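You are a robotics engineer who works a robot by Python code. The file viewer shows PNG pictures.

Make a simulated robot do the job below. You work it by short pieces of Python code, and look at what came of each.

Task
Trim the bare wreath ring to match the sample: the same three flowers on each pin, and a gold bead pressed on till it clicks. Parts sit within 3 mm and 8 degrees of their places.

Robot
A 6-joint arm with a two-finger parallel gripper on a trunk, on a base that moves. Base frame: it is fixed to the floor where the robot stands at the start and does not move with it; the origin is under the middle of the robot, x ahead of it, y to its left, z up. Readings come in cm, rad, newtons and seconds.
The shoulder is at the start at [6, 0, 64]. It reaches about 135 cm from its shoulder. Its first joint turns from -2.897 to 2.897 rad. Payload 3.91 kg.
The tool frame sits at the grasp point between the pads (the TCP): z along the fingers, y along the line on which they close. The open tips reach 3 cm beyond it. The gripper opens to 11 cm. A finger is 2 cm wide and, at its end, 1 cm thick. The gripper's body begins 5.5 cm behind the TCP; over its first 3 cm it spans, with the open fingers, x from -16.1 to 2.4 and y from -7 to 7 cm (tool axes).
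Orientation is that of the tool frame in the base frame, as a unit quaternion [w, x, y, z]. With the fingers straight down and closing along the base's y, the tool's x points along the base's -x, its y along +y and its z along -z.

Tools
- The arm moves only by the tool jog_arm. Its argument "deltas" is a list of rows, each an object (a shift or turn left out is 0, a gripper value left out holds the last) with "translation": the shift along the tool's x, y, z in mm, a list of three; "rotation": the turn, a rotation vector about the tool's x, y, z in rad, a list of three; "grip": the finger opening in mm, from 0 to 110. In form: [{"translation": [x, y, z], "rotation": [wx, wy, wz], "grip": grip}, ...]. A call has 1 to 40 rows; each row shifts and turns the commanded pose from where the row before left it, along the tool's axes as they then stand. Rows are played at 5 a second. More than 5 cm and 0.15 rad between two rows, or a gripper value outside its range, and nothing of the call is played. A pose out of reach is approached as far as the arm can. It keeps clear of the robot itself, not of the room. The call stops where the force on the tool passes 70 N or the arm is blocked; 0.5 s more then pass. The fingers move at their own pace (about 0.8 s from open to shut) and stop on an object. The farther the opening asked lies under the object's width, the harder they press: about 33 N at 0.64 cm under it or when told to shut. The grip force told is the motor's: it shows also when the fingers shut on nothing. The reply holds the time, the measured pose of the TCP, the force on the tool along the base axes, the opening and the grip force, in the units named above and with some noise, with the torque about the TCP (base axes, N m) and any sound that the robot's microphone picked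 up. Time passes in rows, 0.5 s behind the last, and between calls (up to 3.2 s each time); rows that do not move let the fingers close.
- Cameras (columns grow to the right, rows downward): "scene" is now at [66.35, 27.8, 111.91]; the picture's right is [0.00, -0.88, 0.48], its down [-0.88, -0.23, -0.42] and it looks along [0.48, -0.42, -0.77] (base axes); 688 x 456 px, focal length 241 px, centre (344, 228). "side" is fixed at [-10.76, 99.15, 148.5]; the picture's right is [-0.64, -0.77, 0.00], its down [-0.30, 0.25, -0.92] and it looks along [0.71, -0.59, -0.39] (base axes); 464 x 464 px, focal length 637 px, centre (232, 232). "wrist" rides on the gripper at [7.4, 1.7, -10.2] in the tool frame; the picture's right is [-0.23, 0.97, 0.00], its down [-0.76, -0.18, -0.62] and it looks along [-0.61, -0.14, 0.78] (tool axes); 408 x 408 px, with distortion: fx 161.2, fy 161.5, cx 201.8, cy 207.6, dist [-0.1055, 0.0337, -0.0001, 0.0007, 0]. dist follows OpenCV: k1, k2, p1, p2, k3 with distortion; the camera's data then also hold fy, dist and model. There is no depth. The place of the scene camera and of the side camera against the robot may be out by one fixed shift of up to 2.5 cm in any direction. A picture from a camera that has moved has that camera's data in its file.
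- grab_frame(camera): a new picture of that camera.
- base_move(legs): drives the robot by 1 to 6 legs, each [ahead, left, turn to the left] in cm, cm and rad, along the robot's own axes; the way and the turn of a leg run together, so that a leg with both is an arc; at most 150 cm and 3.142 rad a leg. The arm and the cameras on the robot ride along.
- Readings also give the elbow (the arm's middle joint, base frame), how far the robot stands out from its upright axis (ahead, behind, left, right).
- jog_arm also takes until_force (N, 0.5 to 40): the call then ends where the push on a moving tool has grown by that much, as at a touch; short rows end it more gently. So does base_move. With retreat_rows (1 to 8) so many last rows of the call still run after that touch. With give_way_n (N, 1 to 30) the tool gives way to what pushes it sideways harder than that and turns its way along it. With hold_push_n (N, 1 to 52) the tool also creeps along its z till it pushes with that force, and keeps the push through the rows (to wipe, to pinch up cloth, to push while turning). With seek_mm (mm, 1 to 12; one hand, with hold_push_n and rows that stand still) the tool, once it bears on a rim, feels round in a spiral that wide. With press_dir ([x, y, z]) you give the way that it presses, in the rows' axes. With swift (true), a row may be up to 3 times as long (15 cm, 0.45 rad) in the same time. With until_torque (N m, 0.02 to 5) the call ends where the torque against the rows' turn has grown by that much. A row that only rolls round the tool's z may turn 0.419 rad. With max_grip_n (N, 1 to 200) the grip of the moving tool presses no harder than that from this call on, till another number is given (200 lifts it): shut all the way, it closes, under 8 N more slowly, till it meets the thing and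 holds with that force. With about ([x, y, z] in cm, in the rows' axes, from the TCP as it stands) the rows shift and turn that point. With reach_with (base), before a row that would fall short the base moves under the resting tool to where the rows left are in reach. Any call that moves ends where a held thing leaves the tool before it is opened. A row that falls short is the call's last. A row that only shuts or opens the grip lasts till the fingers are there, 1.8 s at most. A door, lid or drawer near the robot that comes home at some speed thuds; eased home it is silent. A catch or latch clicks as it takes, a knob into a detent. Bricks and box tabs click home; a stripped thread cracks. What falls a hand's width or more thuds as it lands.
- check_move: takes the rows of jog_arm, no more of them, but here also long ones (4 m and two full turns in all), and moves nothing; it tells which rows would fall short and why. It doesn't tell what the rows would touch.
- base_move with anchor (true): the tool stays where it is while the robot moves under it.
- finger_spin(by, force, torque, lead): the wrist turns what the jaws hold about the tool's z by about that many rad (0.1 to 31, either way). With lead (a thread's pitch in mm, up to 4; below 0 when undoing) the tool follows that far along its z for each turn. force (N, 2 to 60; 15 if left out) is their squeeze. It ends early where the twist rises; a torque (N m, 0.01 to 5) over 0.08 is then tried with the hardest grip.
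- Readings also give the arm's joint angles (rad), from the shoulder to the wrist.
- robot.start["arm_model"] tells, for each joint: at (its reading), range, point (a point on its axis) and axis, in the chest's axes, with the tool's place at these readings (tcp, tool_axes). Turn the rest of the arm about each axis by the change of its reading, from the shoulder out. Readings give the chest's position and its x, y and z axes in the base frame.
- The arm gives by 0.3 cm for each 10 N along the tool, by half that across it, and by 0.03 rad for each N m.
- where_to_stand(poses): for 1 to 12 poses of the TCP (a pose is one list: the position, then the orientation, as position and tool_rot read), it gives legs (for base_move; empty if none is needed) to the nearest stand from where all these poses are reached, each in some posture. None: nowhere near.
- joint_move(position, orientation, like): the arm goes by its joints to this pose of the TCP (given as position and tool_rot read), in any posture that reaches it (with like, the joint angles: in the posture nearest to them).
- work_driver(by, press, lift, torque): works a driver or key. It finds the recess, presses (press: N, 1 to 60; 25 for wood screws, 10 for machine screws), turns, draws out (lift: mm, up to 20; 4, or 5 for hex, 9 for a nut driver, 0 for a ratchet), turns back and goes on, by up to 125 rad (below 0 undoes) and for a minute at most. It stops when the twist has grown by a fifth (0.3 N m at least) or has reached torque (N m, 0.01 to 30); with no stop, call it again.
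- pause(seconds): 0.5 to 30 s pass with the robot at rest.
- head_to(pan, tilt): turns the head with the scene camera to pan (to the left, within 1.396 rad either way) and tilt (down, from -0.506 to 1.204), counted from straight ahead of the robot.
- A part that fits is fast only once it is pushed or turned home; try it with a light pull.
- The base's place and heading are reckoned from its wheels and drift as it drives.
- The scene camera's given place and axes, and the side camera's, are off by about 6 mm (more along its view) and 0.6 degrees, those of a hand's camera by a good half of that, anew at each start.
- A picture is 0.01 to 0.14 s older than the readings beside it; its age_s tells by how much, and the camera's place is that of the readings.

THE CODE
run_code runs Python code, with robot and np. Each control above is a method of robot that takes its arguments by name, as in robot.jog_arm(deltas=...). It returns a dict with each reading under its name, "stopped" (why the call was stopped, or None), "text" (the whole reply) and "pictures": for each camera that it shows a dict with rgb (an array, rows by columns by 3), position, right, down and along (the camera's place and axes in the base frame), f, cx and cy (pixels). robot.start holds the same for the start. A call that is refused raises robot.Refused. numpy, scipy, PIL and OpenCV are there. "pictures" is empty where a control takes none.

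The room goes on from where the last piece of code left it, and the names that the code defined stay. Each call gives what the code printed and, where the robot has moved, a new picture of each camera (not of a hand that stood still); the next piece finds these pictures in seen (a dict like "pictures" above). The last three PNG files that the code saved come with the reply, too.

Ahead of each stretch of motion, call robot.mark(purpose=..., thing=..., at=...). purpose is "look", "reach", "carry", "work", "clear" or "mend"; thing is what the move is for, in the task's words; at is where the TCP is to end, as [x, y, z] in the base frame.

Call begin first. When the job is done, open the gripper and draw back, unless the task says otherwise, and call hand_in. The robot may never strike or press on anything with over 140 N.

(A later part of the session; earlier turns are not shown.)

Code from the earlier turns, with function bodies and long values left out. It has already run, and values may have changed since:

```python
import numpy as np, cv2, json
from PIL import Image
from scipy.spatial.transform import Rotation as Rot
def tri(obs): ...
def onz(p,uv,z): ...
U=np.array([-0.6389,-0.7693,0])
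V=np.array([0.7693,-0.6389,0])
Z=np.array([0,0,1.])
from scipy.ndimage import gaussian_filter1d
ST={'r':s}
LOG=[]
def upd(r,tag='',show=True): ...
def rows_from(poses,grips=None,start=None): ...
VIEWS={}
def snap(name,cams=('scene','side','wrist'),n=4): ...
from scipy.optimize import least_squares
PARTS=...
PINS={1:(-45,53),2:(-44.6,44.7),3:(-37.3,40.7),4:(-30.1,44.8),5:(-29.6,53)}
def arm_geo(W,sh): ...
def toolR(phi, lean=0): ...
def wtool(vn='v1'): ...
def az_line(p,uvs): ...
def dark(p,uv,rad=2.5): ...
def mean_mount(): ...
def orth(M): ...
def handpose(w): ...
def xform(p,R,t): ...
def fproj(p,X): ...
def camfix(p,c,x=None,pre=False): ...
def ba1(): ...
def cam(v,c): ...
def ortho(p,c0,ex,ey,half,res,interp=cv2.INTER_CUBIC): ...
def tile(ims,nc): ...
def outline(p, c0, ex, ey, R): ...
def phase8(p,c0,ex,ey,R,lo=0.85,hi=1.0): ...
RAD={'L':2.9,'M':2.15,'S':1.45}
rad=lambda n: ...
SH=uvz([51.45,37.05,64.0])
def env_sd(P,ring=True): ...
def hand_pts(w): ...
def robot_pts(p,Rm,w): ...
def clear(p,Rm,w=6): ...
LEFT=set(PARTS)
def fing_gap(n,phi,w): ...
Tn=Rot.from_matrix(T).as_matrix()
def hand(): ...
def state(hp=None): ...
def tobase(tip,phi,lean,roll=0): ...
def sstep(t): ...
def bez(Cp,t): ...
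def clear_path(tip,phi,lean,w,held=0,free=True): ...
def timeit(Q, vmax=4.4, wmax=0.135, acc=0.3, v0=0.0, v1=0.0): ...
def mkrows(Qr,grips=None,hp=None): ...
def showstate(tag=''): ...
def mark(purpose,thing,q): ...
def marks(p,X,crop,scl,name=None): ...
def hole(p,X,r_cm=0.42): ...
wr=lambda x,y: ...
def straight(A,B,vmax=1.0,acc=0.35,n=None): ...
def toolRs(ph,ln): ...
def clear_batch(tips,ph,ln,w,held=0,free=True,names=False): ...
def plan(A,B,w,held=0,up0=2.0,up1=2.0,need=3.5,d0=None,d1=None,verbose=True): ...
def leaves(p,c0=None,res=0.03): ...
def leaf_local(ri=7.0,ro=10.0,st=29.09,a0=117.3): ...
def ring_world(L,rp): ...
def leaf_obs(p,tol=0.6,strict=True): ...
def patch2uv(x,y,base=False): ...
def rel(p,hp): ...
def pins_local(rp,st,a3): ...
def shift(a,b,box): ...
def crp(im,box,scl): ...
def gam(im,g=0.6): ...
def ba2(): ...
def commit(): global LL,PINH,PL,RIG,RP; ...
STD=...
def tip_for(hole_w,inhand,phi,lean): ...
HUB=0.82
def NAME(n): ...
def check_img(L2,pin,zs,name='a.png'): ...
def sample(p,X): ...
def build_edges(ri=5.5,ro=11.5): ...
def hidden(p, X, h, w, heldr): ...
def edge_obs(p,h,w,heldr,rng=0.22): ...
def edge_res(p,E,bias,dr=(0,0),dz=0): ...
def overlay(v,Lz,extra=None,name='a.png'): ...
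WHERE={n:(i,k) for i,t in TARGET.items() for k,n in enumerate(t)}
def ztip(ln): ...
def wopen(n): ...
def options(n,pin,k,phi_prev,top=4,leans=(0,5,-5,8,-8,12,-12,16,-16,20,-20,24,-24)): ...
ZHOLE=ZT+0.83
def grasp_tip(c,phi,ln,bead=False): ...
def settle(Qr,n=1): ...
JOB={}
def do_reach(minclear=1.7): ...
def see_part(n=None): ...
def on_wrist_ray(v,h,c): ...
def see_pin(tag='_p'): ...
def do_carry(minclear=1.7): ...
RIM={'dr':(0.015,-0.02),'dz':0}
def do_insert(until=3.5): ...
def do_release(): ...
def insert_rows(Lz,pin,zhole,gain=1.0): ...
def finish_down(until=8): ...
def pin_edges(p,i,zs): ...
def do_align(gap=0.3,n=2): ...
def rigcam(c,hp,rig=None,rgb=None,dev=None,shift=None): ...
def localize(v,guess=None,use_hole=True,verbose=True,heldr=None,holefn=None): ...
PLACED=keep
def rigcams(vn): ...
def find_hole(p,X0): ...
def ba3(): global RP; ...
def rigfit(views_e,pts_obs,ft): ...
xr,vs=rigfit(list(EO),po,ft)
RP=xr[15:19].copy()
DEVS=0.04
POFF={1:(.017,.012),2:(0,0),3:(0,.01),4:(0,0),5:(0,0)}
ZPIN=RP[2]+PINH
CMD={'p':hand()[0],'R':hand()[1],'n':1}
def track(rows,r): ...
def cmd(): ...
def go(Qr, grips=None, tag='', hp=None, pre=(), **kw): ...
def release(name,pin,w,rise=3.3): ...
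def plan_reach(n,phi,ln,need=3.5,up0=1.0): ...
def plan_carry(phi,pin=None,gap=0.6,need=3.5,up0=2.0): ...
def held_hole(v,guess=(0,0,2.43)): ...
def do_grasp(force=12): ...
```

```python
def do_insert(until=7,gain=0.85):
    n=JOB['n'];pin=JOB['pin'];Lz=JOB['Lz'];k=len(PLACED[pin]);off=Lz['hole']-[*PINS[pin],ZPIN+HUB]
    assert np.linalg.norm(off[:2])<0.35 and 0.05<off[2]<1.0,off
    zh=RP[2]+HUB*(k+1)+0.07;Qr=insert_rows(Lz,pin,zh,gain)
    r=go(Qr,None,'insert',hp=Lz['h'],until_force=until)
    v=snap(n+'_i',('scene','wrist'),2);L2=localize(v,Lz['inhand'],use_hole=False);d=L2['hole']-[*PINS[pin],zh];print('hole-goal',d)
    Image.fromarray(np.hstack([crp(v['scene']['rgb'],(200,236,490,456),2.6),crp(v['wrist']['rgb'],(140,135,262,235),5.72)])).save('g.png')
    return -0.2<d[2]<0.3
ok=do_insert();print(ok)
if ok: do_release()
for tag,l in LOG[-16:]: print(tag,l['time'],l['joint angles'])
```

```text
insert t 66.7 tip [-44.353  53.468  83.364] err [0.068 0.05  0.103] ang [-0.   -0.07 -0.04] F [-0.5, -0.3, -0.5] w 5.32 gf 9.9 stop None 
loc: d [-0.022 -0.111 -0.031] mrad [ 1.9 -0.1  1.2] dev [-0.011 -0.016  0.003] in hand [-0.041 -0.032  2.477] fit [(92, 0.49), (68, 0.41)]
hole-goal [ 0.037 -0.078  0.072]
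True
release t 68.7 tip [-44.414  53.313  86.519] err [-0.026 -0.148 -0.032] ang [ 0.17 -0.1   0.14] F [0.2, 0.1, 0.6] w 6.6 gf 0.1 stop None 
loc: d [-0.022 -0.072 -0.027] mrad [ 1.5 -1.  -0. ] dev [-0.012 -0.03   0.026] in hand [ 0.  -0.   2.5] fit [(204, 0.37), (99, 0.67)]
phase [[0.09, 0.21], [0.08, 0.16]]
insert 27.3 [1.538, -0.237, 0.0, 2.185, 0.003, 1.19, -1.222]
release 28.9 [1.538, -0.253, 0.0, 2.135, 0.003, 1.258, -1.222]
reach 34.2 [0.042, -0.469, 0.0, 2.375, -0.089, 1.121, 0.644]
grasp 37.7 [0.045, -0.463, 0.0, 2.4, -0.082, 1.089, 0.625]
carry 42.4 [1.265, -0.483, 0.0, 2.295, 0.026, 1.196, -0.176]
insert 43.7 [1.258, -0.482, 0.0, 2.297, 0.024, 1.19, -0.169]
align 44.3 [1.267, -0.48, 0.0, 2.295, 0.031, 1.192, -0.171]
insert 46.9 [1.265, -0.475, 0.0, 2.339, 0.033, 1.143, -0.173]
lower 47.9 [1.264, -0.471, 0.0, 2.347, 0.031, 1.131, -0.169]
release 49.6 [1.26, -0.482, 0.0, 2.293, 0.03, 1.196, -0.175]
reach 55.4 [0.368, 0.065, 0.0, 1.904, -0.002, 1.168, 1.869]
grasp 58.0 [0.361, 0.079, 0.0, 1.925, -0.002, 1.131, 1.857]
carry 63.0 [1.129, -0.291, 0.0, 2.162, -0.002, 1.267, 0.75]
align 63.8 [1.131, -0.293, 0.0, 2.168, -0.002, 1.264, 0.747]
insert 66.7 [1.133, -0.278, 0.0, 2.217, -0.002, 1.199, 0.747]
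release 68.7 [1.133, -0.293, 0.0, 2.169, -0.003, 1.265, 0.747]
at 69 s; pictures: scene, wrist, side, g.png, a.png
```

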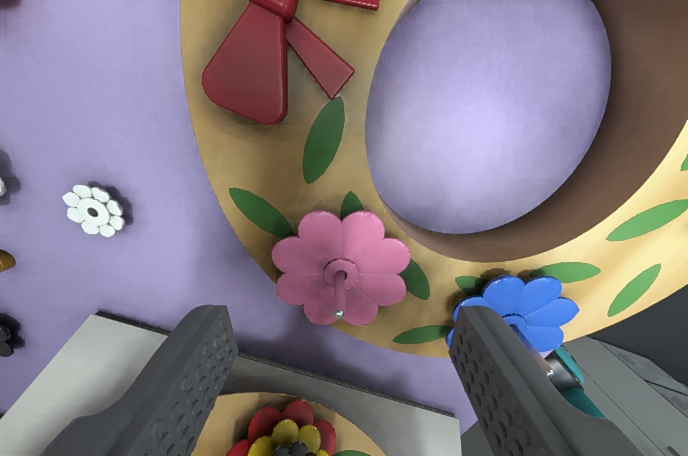

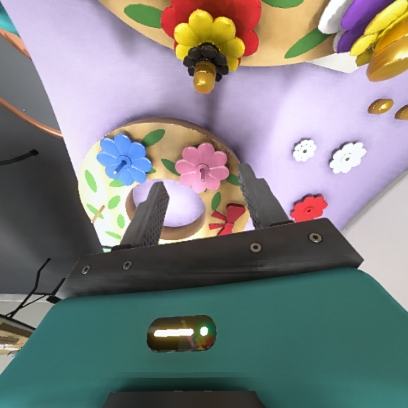

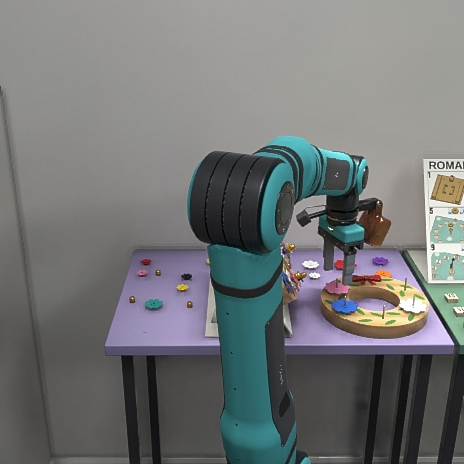

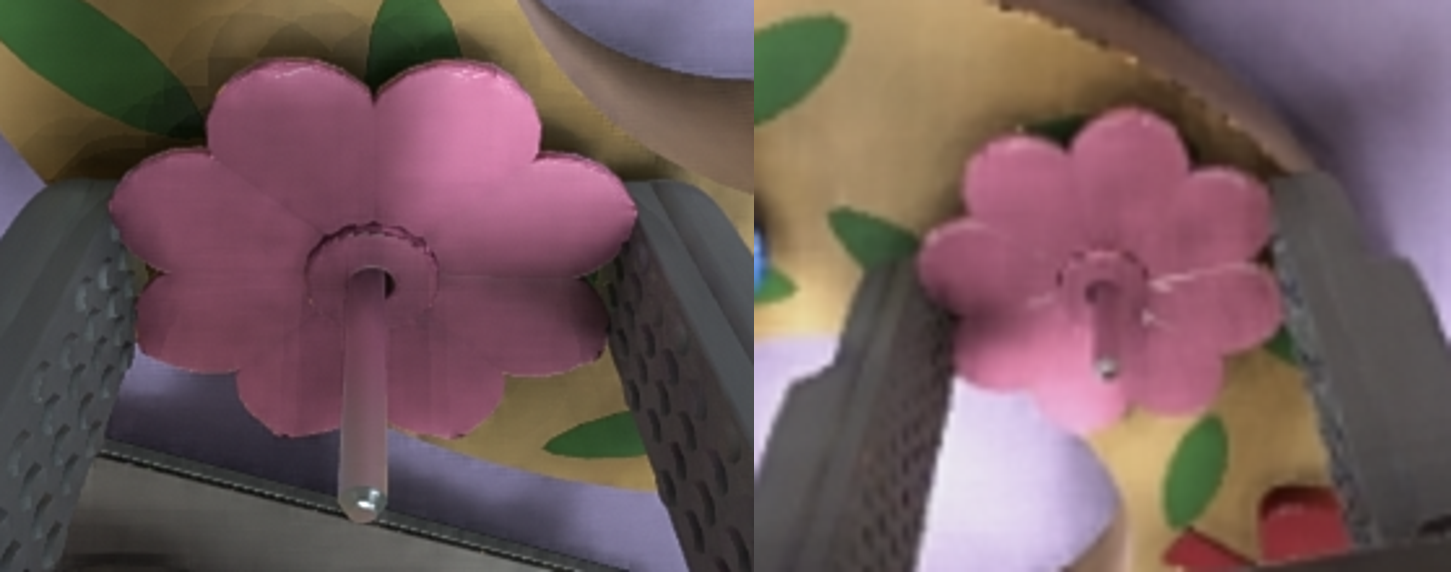

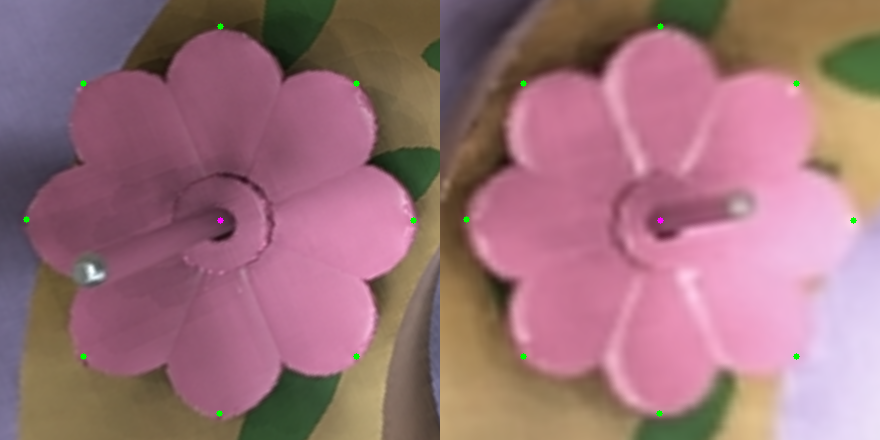

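```python
print(*options('tealM',*WHERE['tealM'],state()[1],4),sep='\n')
plan_reach('tealM',-85.3,0);do_reach();see_part()
```

```text
(0.32, -85.3, 0.0, -90.0, 3.2, 'fore-board', 3.8)
(0.44, -40.3, 0.0, -45.0, 3.2, 'fore-board', 4.1)
(0.82, -85.3, 0.0, -45.0, 3.2, 'fore-board', 4.1)
(0.95, -85.3, 0.0, -135.0, 3.2, 'fore-board', 3.1)
plan: L 70 ends 2.1 4.8 min 2.1 fing-ring at 0 mid 3.5 all 3.5 fing-board top 109.4
23 rows; every row is in reach
reach t 74.3 tip [-84.769  51.755  82.091] err [0.17  0.181 0.101] ang [0.16 0.28 0.24] F [0.1, -0.7, -0.3] w 5.39 gf 0.1 stop None {'mean force': [0.07, -0.25, 0.06]}
part tealM [ 0.263  0.107 -0.107] [0.01, 0.01] phase [[27.77, 0.07], [27.54, 0.06]] map 27.2
at 74 s; pictures: scene, wrist, side, p.png
```

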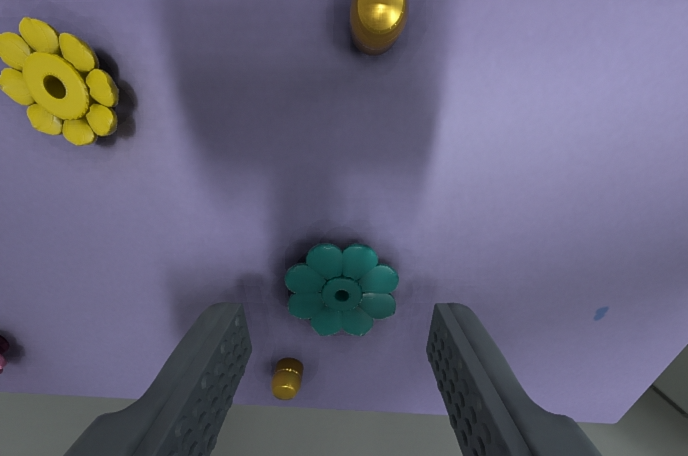

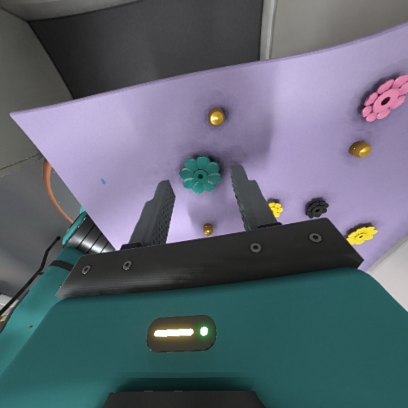

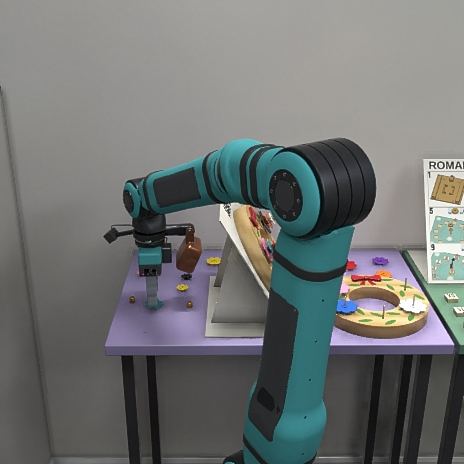

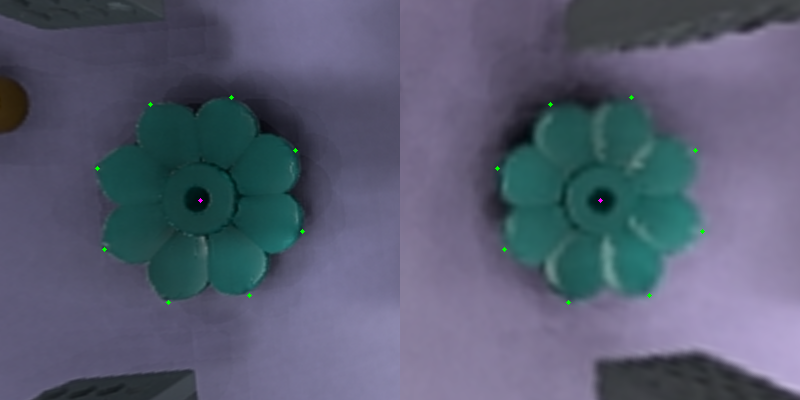

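```python
RAD['M']=2.1
def grip_ok():
    n=JOB['n'];w=ST['r']['grip_width'];e=2*rad(n)*(1 if n.startswith('bead') else .92)
    assert abs(w-e)<0.25 and ST['r']['grasp_force']>5,(w,e)
    assert np.linalg.norm(JOB['inhand'][:2])<0.55 and 2.2<JOB['inhand'][2]<2.85,JOB['inhand']
do_grasp();grip_ok();plan_carry(-90);do_carry();see_pin();do_align()
```

```text
grasp t 77.6 tip [-84.815  51.578  80.128] err [-0.136 -0.101 -0.055] ang [-0.4  -0.22 -0.12] F [-0.1, -0.2, 0.0] w 3.83 gf 9.8 stop None {'mean force': [0.04, -0.08, 0.01]}
held [ 0.007 -0.015  2.315] [0.01, 0.01] expected [ 0.    -0.015  2.5  ]
plan: L 71 ends 2.9 4.4 min 2.9 fing-table at 0 mid 3.3 all 3.1 fore-board top 109.5
23 rows; every row is in reach
carry t 82.3 tip [-44.209  53.358  86.773] err [ 0.151 -0.075  0.18 ] ang [ 0.04 -0.14  0.18] F [-0.4, -0.8, 1.6] w 3.83 gf 9.8 stop None {'mean force': [0.12, -0.22, -0.26]}
loc: d [ 0.027 -0.093  0.001] mrad [ 1.8 -1.2  1.7] dev [-0.004 -0.015 -0.002] in hand [ 0.003 -0.037  2.319] fit [(166, 0.38), (79, 0.63), array([-0.1, -0. ]), array([-0.4,  0.1])]
hole-pin [ 0.175 -0.188  0.776]
align t 83.2 tip [-44.457  53.584  86.222] err [-0.093  0.129 -0.075] ang [ 0.   -0.12  0.16] F [0.8, 0.2, -1.2] w 3.83 gf 9.3 stop None {'mean force': [0.14, 0.51, -0.5]}
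loc: d [ 0.012 -0.082 -0.033] mrad [ 1.7 -0.9 -0. ] dev [-0.006 -0.017  0.004] in hand [-0.    -0.051  2.323] fit [(142, 0.39), (77, 0.56), array([-0.2, -0. ]), array([-0.8,  0.1])]
hole-pin [-0.083  0.035  0.188]
at 83 s; pictures: scene, wrist, side, g.png, a.png
```

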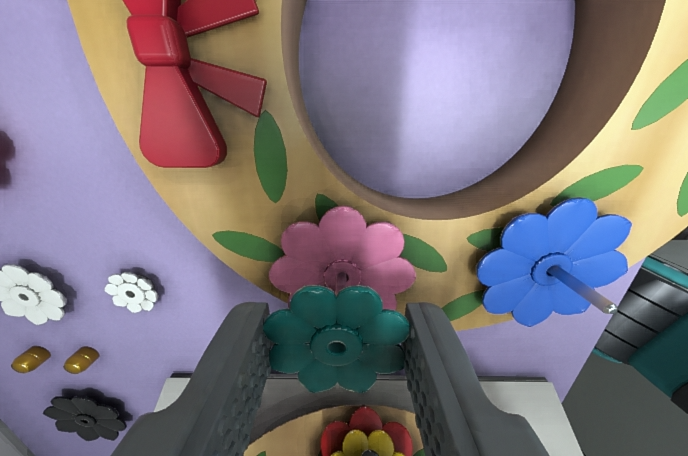

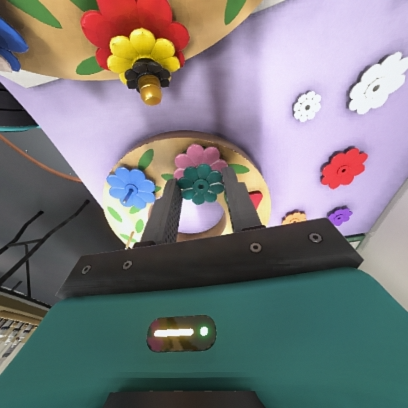

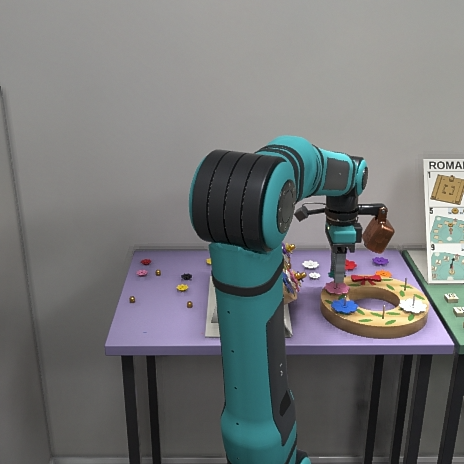

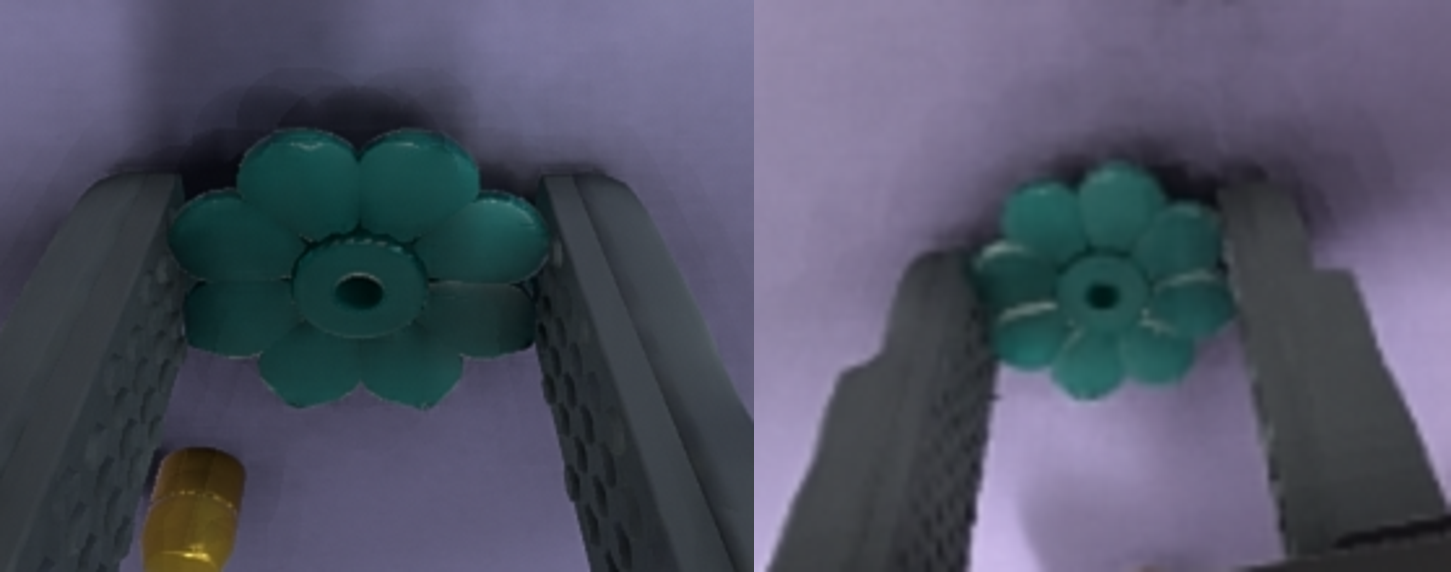

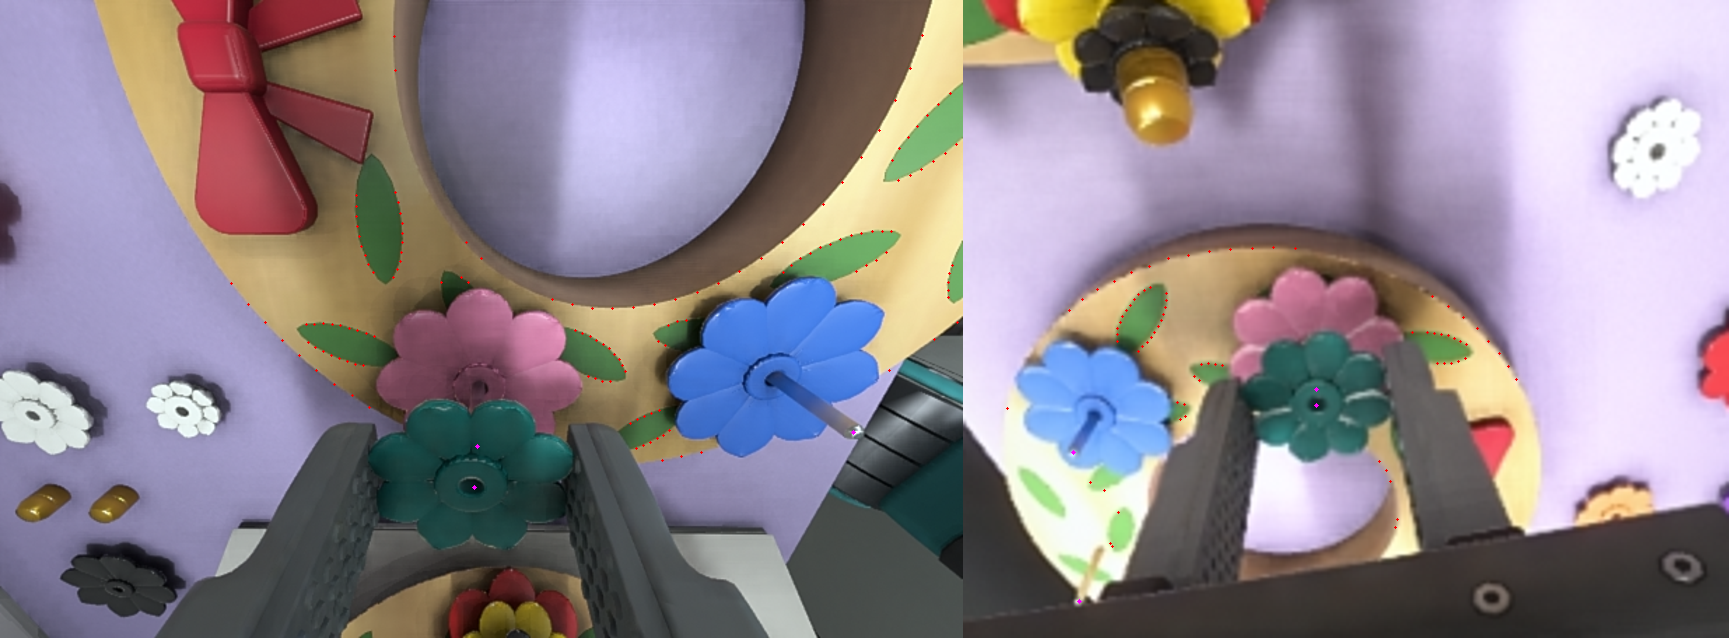

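```python
import inspect
YC=-0.026
def localize(v,guess=None,use_hole=True,verbose=True,heldr=None,holefn=None):
    h0=handpose(v['wrist']);x=np.zeros(14);x[9:12]=guess if guess is not None else (0,0,2.5);x[10]=YC;g0=x[9:12].copy();w=v['r']['grip_width']
    if heldr is None: heldr=w/2*1.09 if v['r']['grasp_force']>2 else 0
    def cams(x):
        h=(h0[0]+x[:3],Rot.from_rotvec(x[3:6])*h0[1]);return h,[rigcam(c,h,rgb=v[c]['rgb'],dev=x[6:9]) for c in('scene','wrist')]
    for it,rng in enumerate((0.45,0.3,0.2,0.15)):
        h,cs=cams(x);Es=[edge_obs(p,h,w,heldr,rng) for p in cs]
        uv=[(holefn or hole)(p,h[0]+h[1].apply(x[9:12])) for p in cs] if use_hole and it>0 else None
        def res(x,det=False):
            h,cs=cams(x);r=[];d=[]
            for j,(p,E) in enumerate(zip(cs,Es)):
                e=edge_res(p,E,x[12+j],**RIM);r.append(e);d.append((len(e),round(float(np.median(np.abs(e))*1.48),2)))
            if uv is not None:
                for p,q,sg in zip(cs,uv,(0.5,0.25)):
                    if q is not None: r.append((fproj(p,h[0]+h[1].apply(x[9:12]))[0]-q)/sg);d.append(r[-1].round(1))
            if det: return d
            return np.concatenate(r+[x[:9]/np.r_[.2,.2,.1,[.003]*3,[DEVS]*3],(x[9:12]-g0)/np.r_[.3,.01,.3],x[12:]/.3])
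        o=least_squares(res,x,loss='cauchy' if it>1 else 'soft_l1',f_scale=1.5,x_scale=np.r_[[.1]*3,[.003]*3,[.05]*3,[.1]*3,.2,.2],max_nfev=25);x=o.x
    h,cs=cams(x);Hw=Tn@(h[0]+h[1].apply(x[9:12]))
    if verbose: print('loc: d',Tn@x[:3],'mrad',(x[3:6]*1000).round(1),'dev',x[6:9],'in hand',x[9:12],'fit',res(x,True))
    return {'h':h,'cs':cs,'hole':Hw,'inhand':x[9:12].copy(),'h0':h0,'Es':Es,'x':x,'uv':uv}
DEVS=0.025
def insert_rows(Lz,pin,zhole,gain=1.0):
    A=state(Lz['h']);B=tip_for([*PINS[pin],zhole],Lz['inhand'],A[1],A[2]);D=A[0][2]-B[2]
    e=B[:2]-A[0][:2];e=e*gain*(np.linalg.norm(e)>0.025);B[:2]=A[0][:2]+e
    gap=Lz['hole'][2]-HUB-ZPIN;dz=[max(0.0,gap-0.32)]
    if gap<0.3 and np.linalg.norm(e)>0.04: dz.append(0.02)
    while dz[-1]<D-1e-6:
        st=0.14 if dz[-1]<gap+0.2 else min(0.48,max(0.15,(D-dz[-1])*0.55));dz.append(min(D,dz[-1]+st))
    return np.array([[B[0],B[1],A[0][2]-d,A[1],A[2]] for d in dz]+[[B[0],B[1],B[2],A[1],A[2]]])
def goal_z():
    k=len(PLACED[JOB['pin']]);ln=JOB['ln'];Rm=toolR(0,ln);low=(Rm@(np.array([0,0,3.])-JOB['inhand']))[2]-abs(np.sin(ln))
    return RP[2]+HUB*k+max(HUB+0.07,-low+0.2)
def do_insert(until=7,gain=0.8):
    n=JOB['n'];pin=JOB['pin'];Lz=JOB['Lz'];off=Lz['hole']-[*PINS[pin],ZPIN+HUB]
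    assert np.linalg.norm(off[:2])<0.35 and 0.03<off[2]<1.0,off
    zh=goal_z();Qr=insert_rows(Lz,pin,zh,gain)
    r=go(Qr,None,'insert',hp=Lz['h'],until_force=until)
    v=snap(n+'_i',('scene','wrist'),2);L2=localize(v,Lz['inhand'],use_hole=False);d=L2['hole']-[*PINS[pin],zh];print('hole-goal',d)
    Image.fromarray(np.hstack([crp(v['scene']['rgb'],(200,236,490,456),2.6),crp(v['wrist']['rgb'],(140,135,262,235),5.72)])).save('g.png')
    return -0.25<d[2]<0.3
def do_align(gap=0.35,n=2,gain=0.85):
    Lz=JOB['Lz'];A=state(Lz['h']);B=tip_for([*PINS[JOB['pin']],ZPIN+gap+HUB],Lz['inhand'],A[1],A[2]);B=A[0]+(B-A[0])*gain
    r=go(settle(straight(A,(B,A[1],A[2]),n=n),2),None,'align',hp=Lz['h']);assert r['stopped'] is None;see_pin('_a')
see_pin('_a');ok=do_insert();print(ok)
if ok: do_release()
```

```text
loc: d [ 0.015 -0.087 -0.04 ] mrad [ 1.7 -0.9  0. ] dev [-0.003 -0.011 -0.002] in hand [ 0.003 -0.032  2.317] fit [(141, 0.41), (75, 0.56), array([-1., -0.]), array([ 0., -0.])]
hole-pin [-0.084  0.049  0.187]
insert t 84.8 tip [-44.376  53.611  86.08 ] err [0.005 0.152 2.159] ang [-0.14 -0.24  0.16] F [-1.2, 0.4, 0.0] w 3.83 gf 10.0 stop stopped in row 6: the force on the tool changed by as much as was asked; the commanded pose now lies on the row's line, as far along as the tool got 
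loc: d [-0.035 -0.175 -0.047] mrad [ 2.5 -1.2  4.2] dev [-0.006 -0.017 -0.003] in hand [ 0.003 -0.026  2.317] fit [(136, 0.38), (72, 0.48)]
hole-goal [-0.056 -0.008  2.112]
False
at 85 s; pictures: scene, wrist, side, a.png, g.png
```

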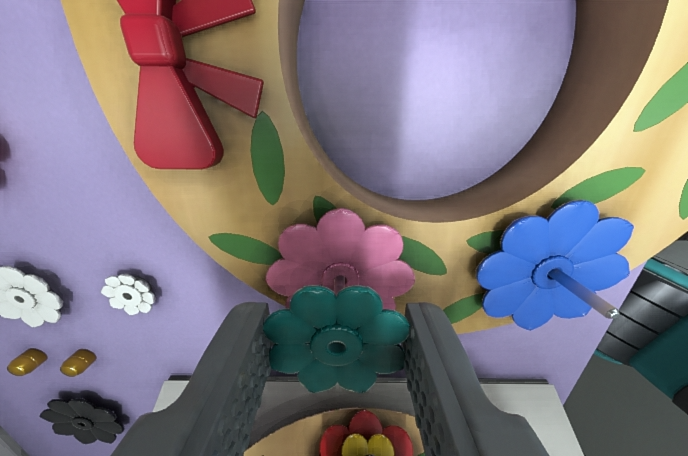

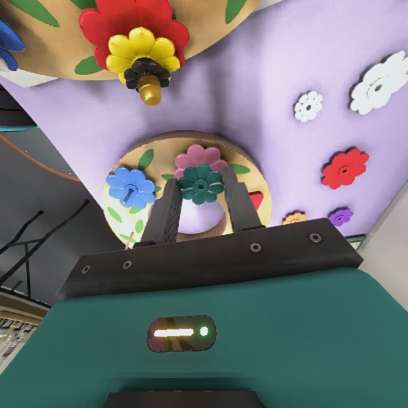

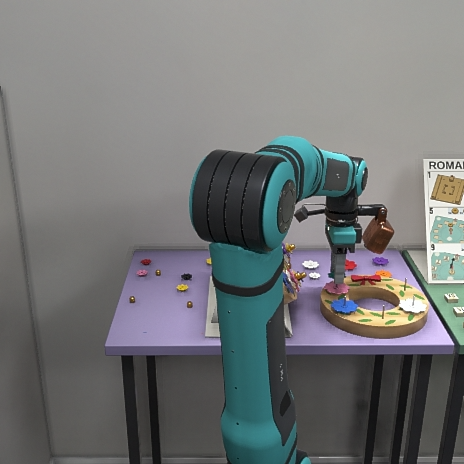

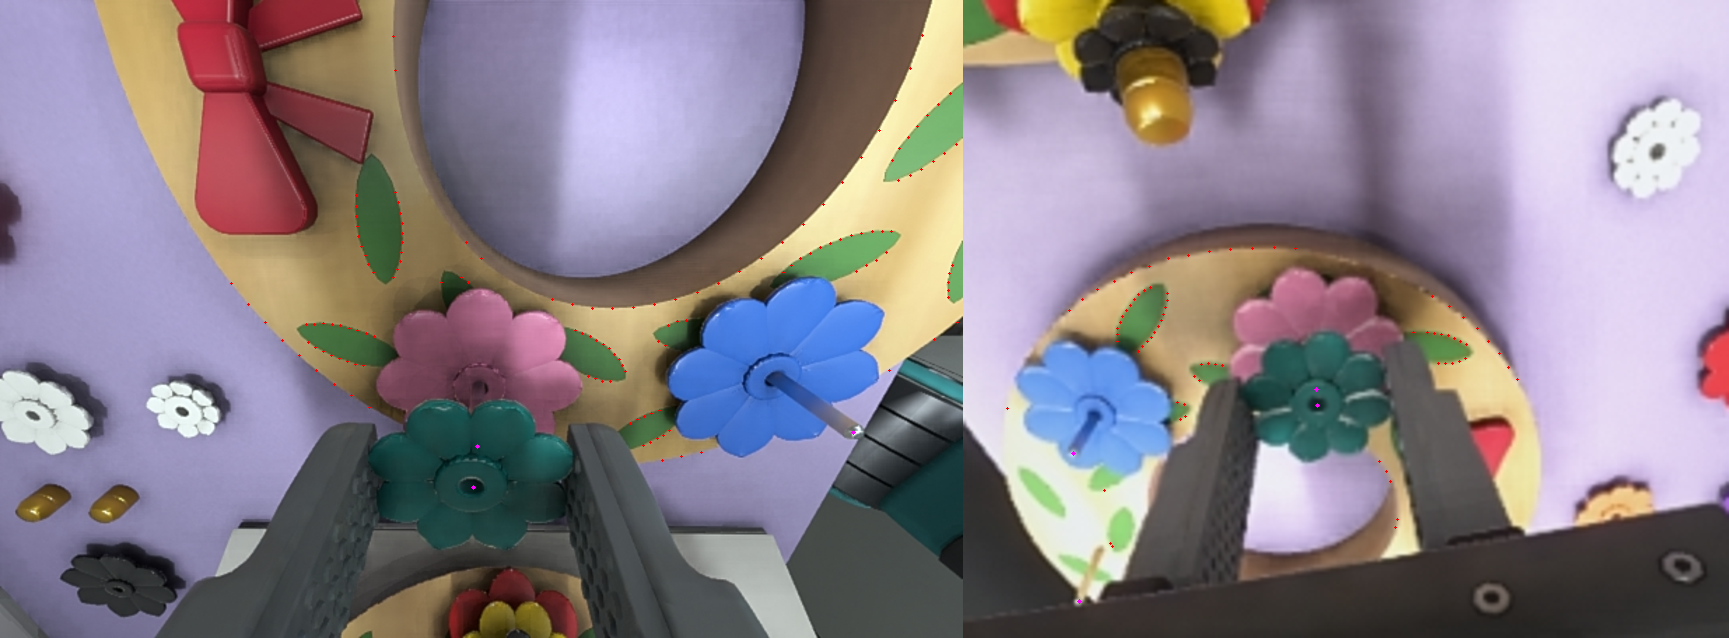

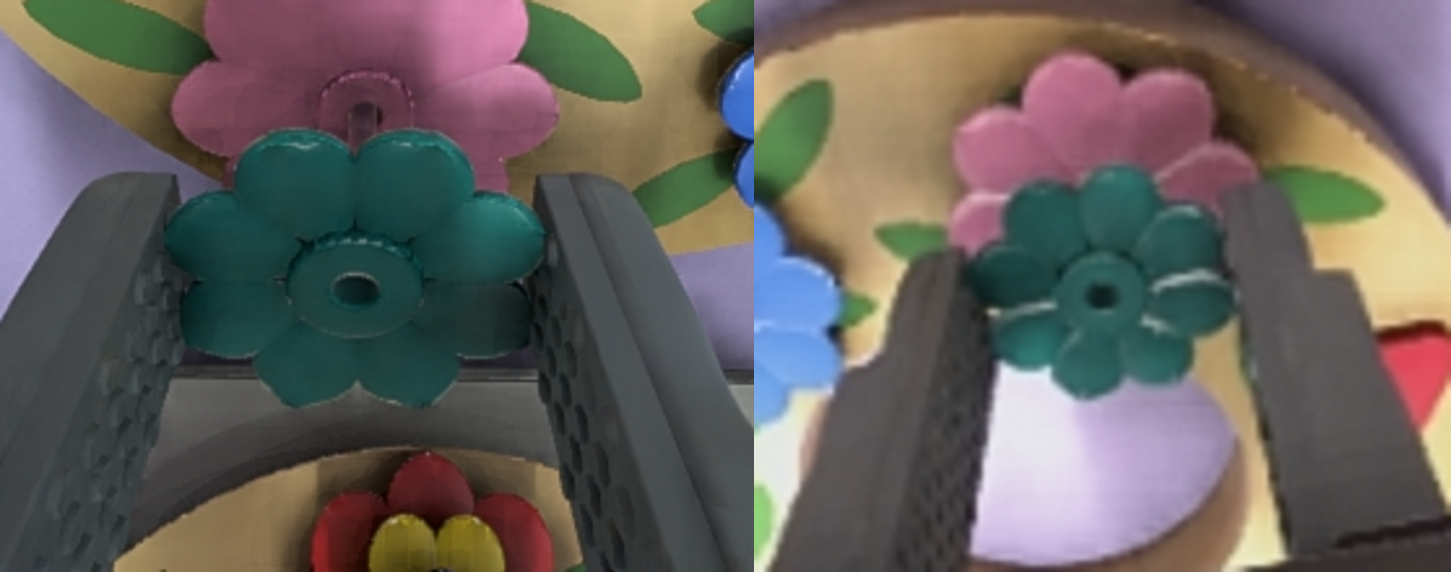

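```python
def rimfit(p,X,r0,dr,res=0.006,ret=False):
    # circle of radius about r0 on the level plane through X: strongest edge along each ray, robust fit
    X=np.array(X,float);th=np.radians(np.arange(0,360,7.5));E=np.cos(th)[:,None]*U+np.sin(th)[:,None]*V
    for it in range(3):
        rr=np.arange(r0-dr,r0+dr+1e-9,res);I=sample(p,X+E[:,None]*rr[None,:,None]);I=np.log(I+12).mean(2)
        I=(I+np.roll(I,1,0)*.5+np.roll(I,-1,0)*.5)/2;g=np.gradient(gaussian_filter1d(I,2,axis=1),axis=1)
        g=np.clip(g,0,None) if r0<0.5 else np.abs(g)
        j=g.argmax(1);gm=g.max(1);wv=np.clip(g-0.6*gm[:,None],0,None)*(np.abs(rr[None]-rr[j][:,None])<0.06);re=(wv*rr).sum(1)/(wv.sum(1)+1e-12)
        wt=np.sqrt(np.minimum(gm/np.median(gm),1))
        o=least_squares(lambda q:(q[0]*np.cos(th)+q[1]*np.sin(th)+q[2]-re)*wt,[0,0,r0],loss='cauchy',f_scale=0.012)
        X=X+o.x[0]*U+o.x[1]*V
    return (X,o.x[2],np.median(np.abs(o.fun))) if ret else X
ims=[]
for vn,gz in (('wL5',(-.03,YC,2.5)),('blueL_a',(-.1,YC,2.7)),('pinkL_a',(-.04,YC,2.48)),('tealM_a',(0,YC,2.32)),('tealM_i',(0,YC,2.32))):
    v=VIEWS[vn];h=handpose(v['wrist']);cs=rigcams(vn);X=h[0]+h[1].apply(gz);uv=[hole(p,X) for p in cs];X1,e=tri(list(zip(cs,uv)))
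    rf=[rimfit(p,X1,0.28,0.13,ret=True) for p in cs];X2,e2=tri([(p,fproj(p,r_[0])[0]) for p,r_ in zip(cs,rf)])
    print(vn,'blob',h[1].inv().apply(X1-h[0]),e,'rim',h[1].inv().apply(X2-h[0]),e2,[np.round(r_[1:],3).tolist() for r_ in rf])
    for p,r_ in zip(cs,rf):
        ex=h[1].apply([0,-1,0]);ey=np.cross(Z,ex);im=gam(ortho(p,r_[0],ex,ey,0.95,0.006)).copy();c=im.shape[0]//2
        cv2.circle(im,(c,c),int(r_[1]/.006),(255,255,0),1);cv2.circle(im,(c,c),int(.75/.006),(255,255,0),1);ims.append(im)
Image.fromarray(tile(ims[0::2]+ims[1::2],5)).save('a.png')
```

```text
wL5 blob [ 0.012 -0.015  2.515] [0.0, 0.0] rim [ 0.003 -0.006  2.505] [0.02, 0.02] [[0.236, 0.003], [0.21, 0.009]]
blueL_a blob [-0.058 -0.022  2.725] [0.01, 0.01] rim [-0.067 -0.007  2.713] [0.01, 0.01] [[0.24, 0.003], [0.208, 0.008]]
pinkL_a blob [-0.034 -0.022  2.465] [0.01, 0.01] rim [-0.015 -0.022  2.472] [0.02, 0.02] [[0.235, 0.007], [0.204, 0.006]]
tealM_a blob [ 0.002 -0.033  2.318] [0.0, 0.0] rim [ 0.002 -0.025  2.309] [0.03, 0.03] [[0.217, 0.008], [0.208, 0.01]]
tealM_i blob [ 0.001 -0.034  2.319] [0.0, 0.0] rim [ 0.001 -0.024  2.31 ] [0.03, 0.03] [[0.218, 0.008], [0.209, 0.008]]
at 85 s; pictures: a.png
```

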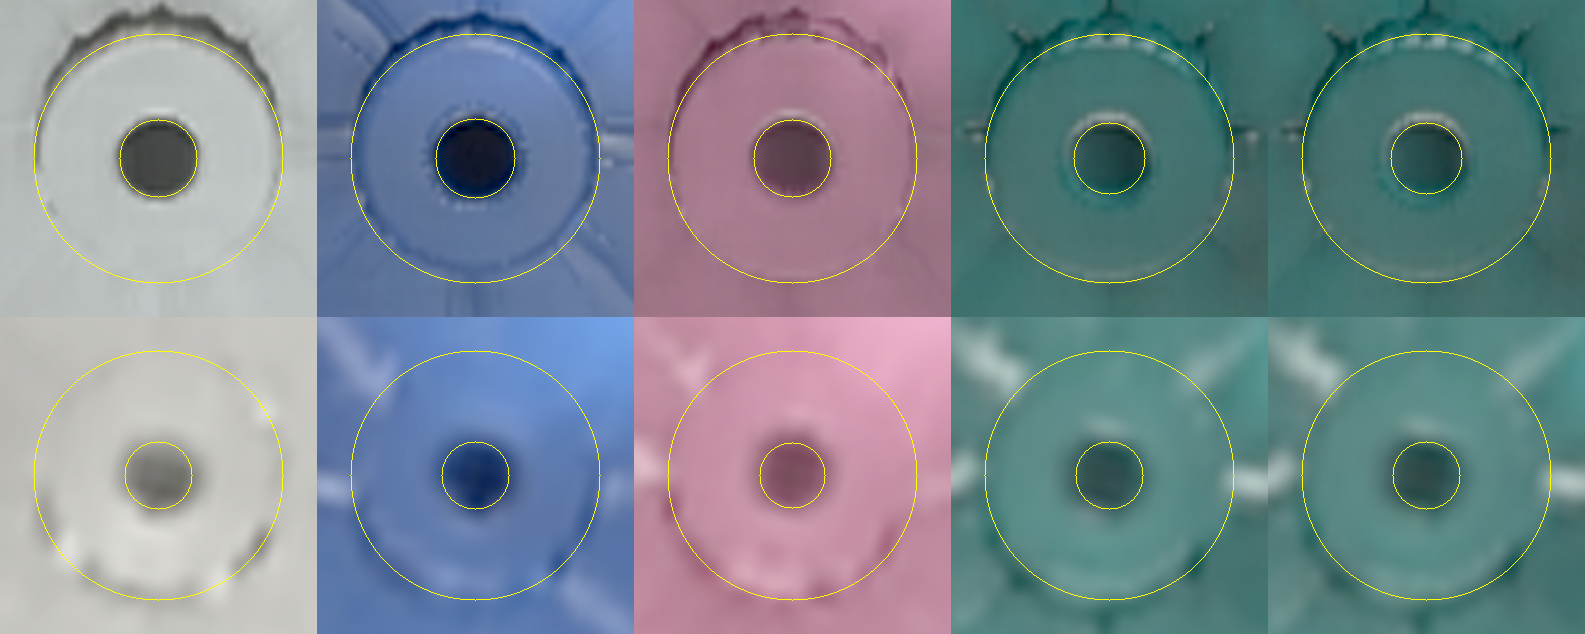

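```python
def hole2(p,X):
    uv=hole(p,X)
    if 'dist' in p: return uv
    X1=onz(p,uv,X[2]);return (uv+fproj(p,rimfit(p,X1,0.28,0.13))[0])/2
YC=-0.02
def see_pin(tag='_p',verbose=True):
    n=JOB['n'];v=snap(n+tag,('scene','wrist'),4);Lz=localize(v,JOB['inhand'],holefn=hole2,verbose=verbose);JOB['Lz']=Lz;JOB['inhand']=Lz['inhand']
    off=Lz['hole']-[*PINS[JOB['pin']],ZPIN+HUB];print('hole-pin',off);JOB['off']=off;overlay(v,Lz)
def radial(pin): d=np.array(PINS[pin])-SH[:2];return d/np.linalg.norm(d)
def do_align(gap=0.25,n=2,gain=0.85,still=2,bias=0.0):
    Lz=JOB['Lz'];A=state(Lz['h']);B=tip_for([*PINS[JOB['pin']],ZPIN+gap+HUB],Lz['inhand'],A[1],A[2]);B=A[0]+(B-A[0])*gain;B[:2]+=bias*radial(JOB['pin'])
    r=go(settle(straight(A,(B,A[1],A[2]),n=n),still),None,'align',hp=Lz['h']);assert r['stopped'] is None
    print('   asked',B-A[0]);o=JOB['off'];see_pin('_a',False);print('   got  ',JOB['off']-o)
def fine(tol=0.03,tries=4):
    for k in range(tries):
        if np.linalg.norm(JOB['off'][:2])<tol and JOB['off'][2]<0.3: return True
        do_align(gap=0.17,n=1,gain=0.9,still=3)
    return np.linalg.norm(JOB['off'][:2])<tol*1.4
see_pin('_s');ok=fine()
if ok: ok=do_insert();print(ok)
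if ok: do_release()
```

```text
loc: d [-0.034 -0.178 -0.05 ] mrad [ 2.6 -1.2  4.2] dev [-0.005 -0.014 -0.005] in hand [ 0.004 -0.024  2.315] fit [(136, 0.39), (73, 0.51), array([-0.4,  0. ]), array([ 0.3, -0.1])]
hole-pin [-0.056 -0.008  0.036]
align t 85.7 tip [-44.38   53.756  86.223] err [-0.013  0.315  0.073] ang [-0.23 -0.    0.26] F [0.3, -0.8, 0.6] w 3.83 gf 9.8 stop None {'mean force': [-0.29, -0.05, 0.47]}
   asked [0.051 0.009 0.12 ]
hole-pin [-0.085  0.101  0.141]
   got   [-0.028  0.109  0.105]
align t 86.6 tip [-44.35   53.498  86.12 ] err [ 0.019  0.045 -0.042] ang [-0.26 -0.06  0.12] F [0.3, -0.1, 0.9] w 3.83 gf 10.0 stop None {'mean force': [0.31, 0.24, 0.02]}
   asked [ 0.076 -0.088  0.026]
hole-pin [ 0.007 -0.09   0.146]
   got   [ 0.092 -0.191  0.005]
align t 87.5 tip [-44.314  53.641  86.237] err [0.055 0.211 0.081] ang [-0.22 -0.07  0.17] F [-0.2, -0.6, 0.4] w 3.83 gf 9.8 stop None {'mean force': [0.13, 0.22, -0.25]}
   asked [-0.007  0.083  0.021]
hole-pin [-0.007 -0.004  0.248]
   got   [-0.014  0.086  0.101]
insert t 90.3 tip [-44.3    53.66   84.003] err [0.07  0.225 0.088] ang [-0.23 -0.01  0.23] F [0.1, 1.0, -0.8] w 3.83 gf 9.5 stop None 
loc: d [ 0.004 -0.221 -0.052] mrad [ 0.2 -1.5  5.5] dev [-0.006 -0.009  0.002] in hand [ 0.004 -0.02   2.311] fit [(97, 0.35), (67, 0.63)]
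hole-goal [0.064 0.007 0.036]
True
release t 91.8 tip [-44.31   53.754  86.658] err [-0.001  0.102  0.233] ang [ 0.02 -0.07  0.34] F [-0.3, 0.8, 0.4] w 5.24 gf 0.2 stop None 
loc: d [-0.059 -0.225 -0.173] mrad [ 0.2 -2.7  5.3] dev [-0.006 -0.032  0.016] in hand [-0.   -0.02  2.5 ] fit [(151, 0.37), (83, 0.67)]
phase [[23.03, 0.14], [24.25, 0.1]]
at 92 s; pictures: scene, wrist, side, g.png, a.png
```

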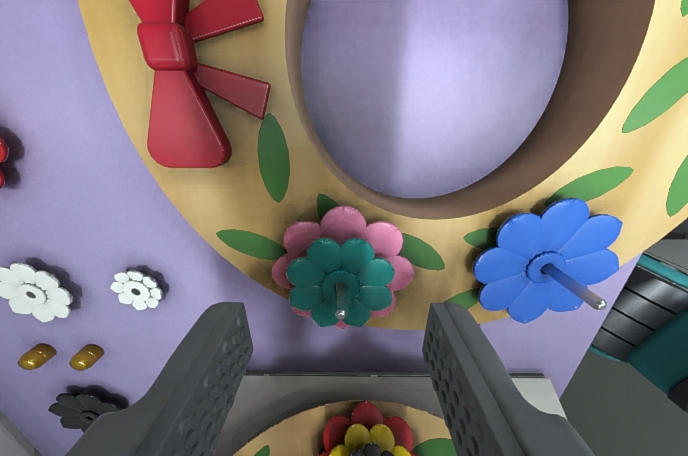

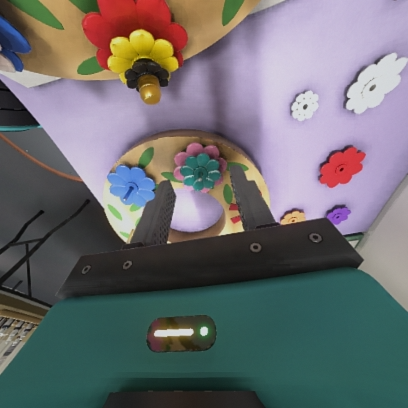

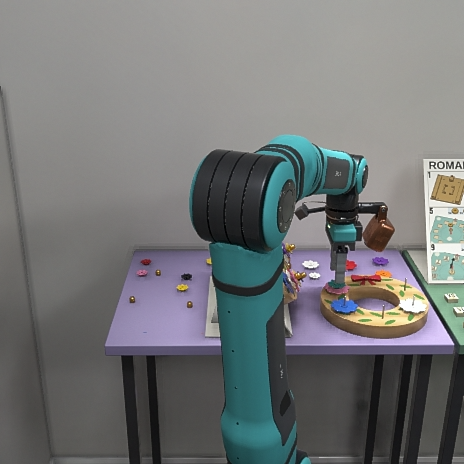

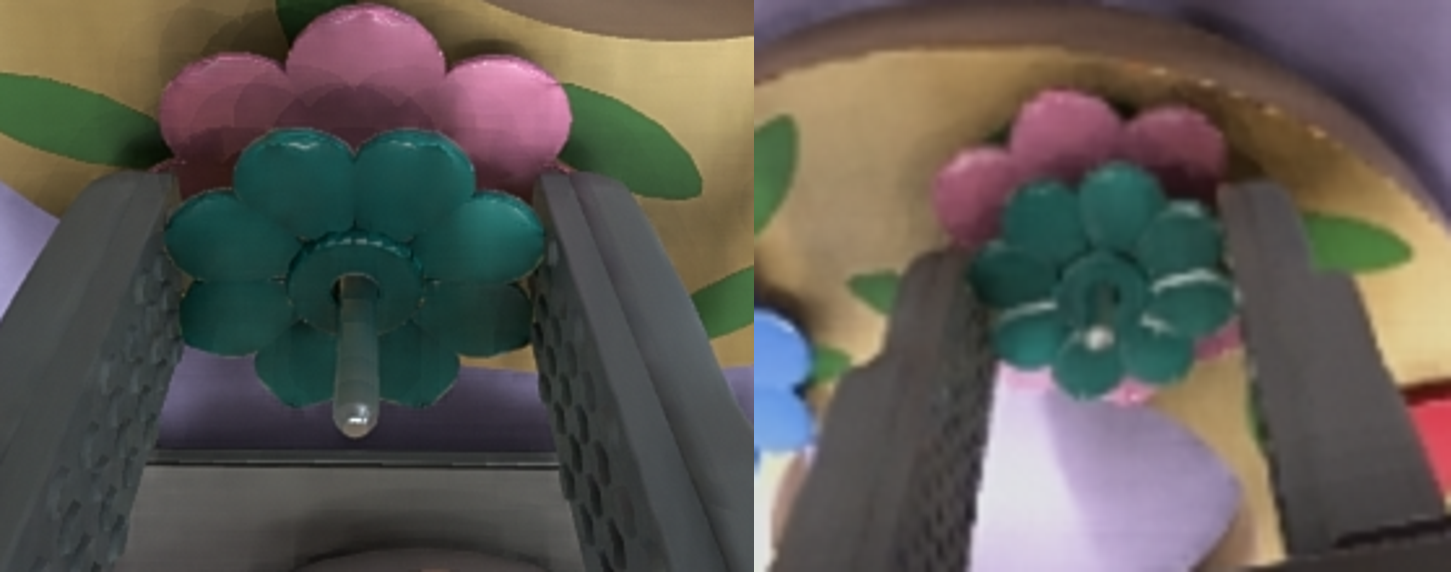

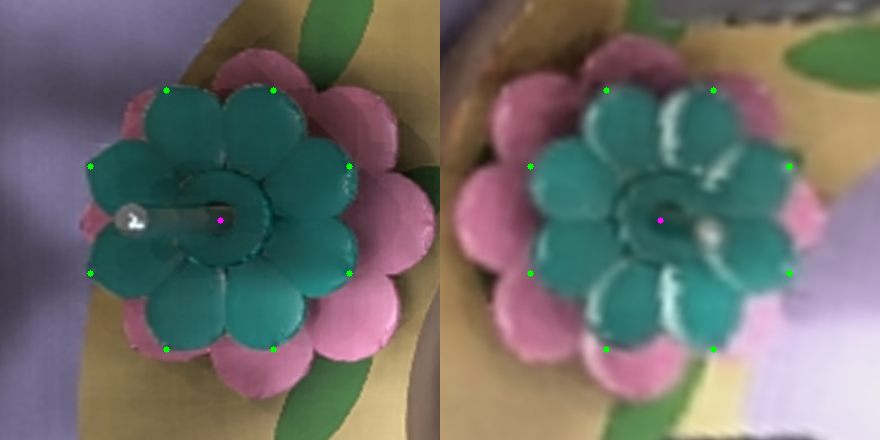

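```python
def update_ring(vns):
    global RP,ZPIN
    ds=[];ys=[];ps_=[]
    for vn in vns:
        L_=localize(VIEWS[vn],use_hole=False,verbose=False);tp=lambda h:Tn@(h[0]+h[1].apply([0,0,6]))
        ds.append(tp(L_['h'])-tp(L_['h0']));ys.append(L_['x'][5]);ps_.append(tp(L_['h']))
    d=np.mean(ds,0)*0.8;y=np.mean(ys)*0.6;c=np.mean(ps_,0);print('ring moved',-d[:2],-y)
    RP=RP.copy();RP[:2]=(c+Rot.from_rotvec([0,0,-y]).apply(RP[:3]-c)-d)[:2];RP[3]-=y
    for i in PINS: PINS[i]=tuple((Tn@ring_world(PL,RP)[i-1])[:2]+POFF[i])
update_ring(['tealM_a','tealM_i','tealM_r']);print(RP)
def tangent(pin): r_=radial(pin);return np.array([r_[1],-r_[0]])
def plan_carry(phi,pin=None,gap=0.75,need=3.5,up0=2.0):
    n=JOB['n'];pin=pin or WHERE[n][0];phi=np.radians(phi)+RP[3]-0.004;ln=JOB['ln']
    xy=np.array(PINS[pin])-0.28*tangent(pin)-0.15*radial(pin);B=tip_for([*xy,ZPIN+gap+HUB],JOB['inhand'],phi,ln)
    Q=plan(state(cmd()),(B,phi,ln),ST['r']['grip_width'],held=rad(n),up0=up0,up1=2.0,need=need);Qr=settle(timeit(Q),2)
    JOB.update(pin=pin,Qr=Qr,php=phi);chk=robot.check_move(deltas=mkrows(Qr,None,cmd()))['text'];print(len(Qr),'rows;',chk);assert chk.startswith('every') and len(Qr)<=40
def rt(d): pin=JOB['pin'];return np.array([d[:2]@radial(pin),d[:2]@tangent(pin),d[2]])
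def do_align(gap=0.25,n=2,gain=0.85,still=2):
    Lz=JOB['Lz'];A=state(Lz['h']);B=tip_for([*PINS[JOB['pin']],ZPIN+gap+HUB],Lz['inhand'],A[1],A[2]);B=A[0]+(B-A[0])*gain
    r=go(settle(straight(A,(B,A[1],A[2]),n=n),still),None,'align',hp=Lz['h']);assert r['stopped'] is None
    o=JOB['off'];see_pin('_a',False);print('   rad,tan,z asked',rt(B-A[0]),'got',rt(JOB['off']-o),'left',rt(JOB['off']))
print(*options('redS',*WHERE['redS'],state()[1],3),sep='\n')
plan_reach('redS',-102.5,0);do_reach();see_part()
```

```text
ring moved [0.035 0.168] -0.0029733683517111933
[-36.685  49.87   82.894   0.006]
(0.59, -102.5, 0.0, -112.5, 2.3, 'body-wall', 4.1)
(0.94, -102.5, 0.0, -67.5, 2.3, 'body-wall', 5.3)
(1.03, -102.5, 5.0, -112.5, 2.5, 'body-wall', 4.8)
plan: L 73 ends 2.1 2.3 min 2.1 fing-ring at 0 mid 3.4 all 2.3 body-wall top 109.3
23 rows; every row is in reach
reach t 96.5 tip [-89.232  73.306  82.047] err [0.016 0.166 0.057] ang [-0.04  0.24 -0.07] F [1.3, 0.4, 0.8] w 3.94 gf 0.1 stop None 
part redS [ 0.063  0.157 -0.046] [0.01, 0.01] phase [[10.04, 0.08], [11.25, 0.04]] map 10.0
at 96 s; pictures: scene, wrist, side, p.png
```

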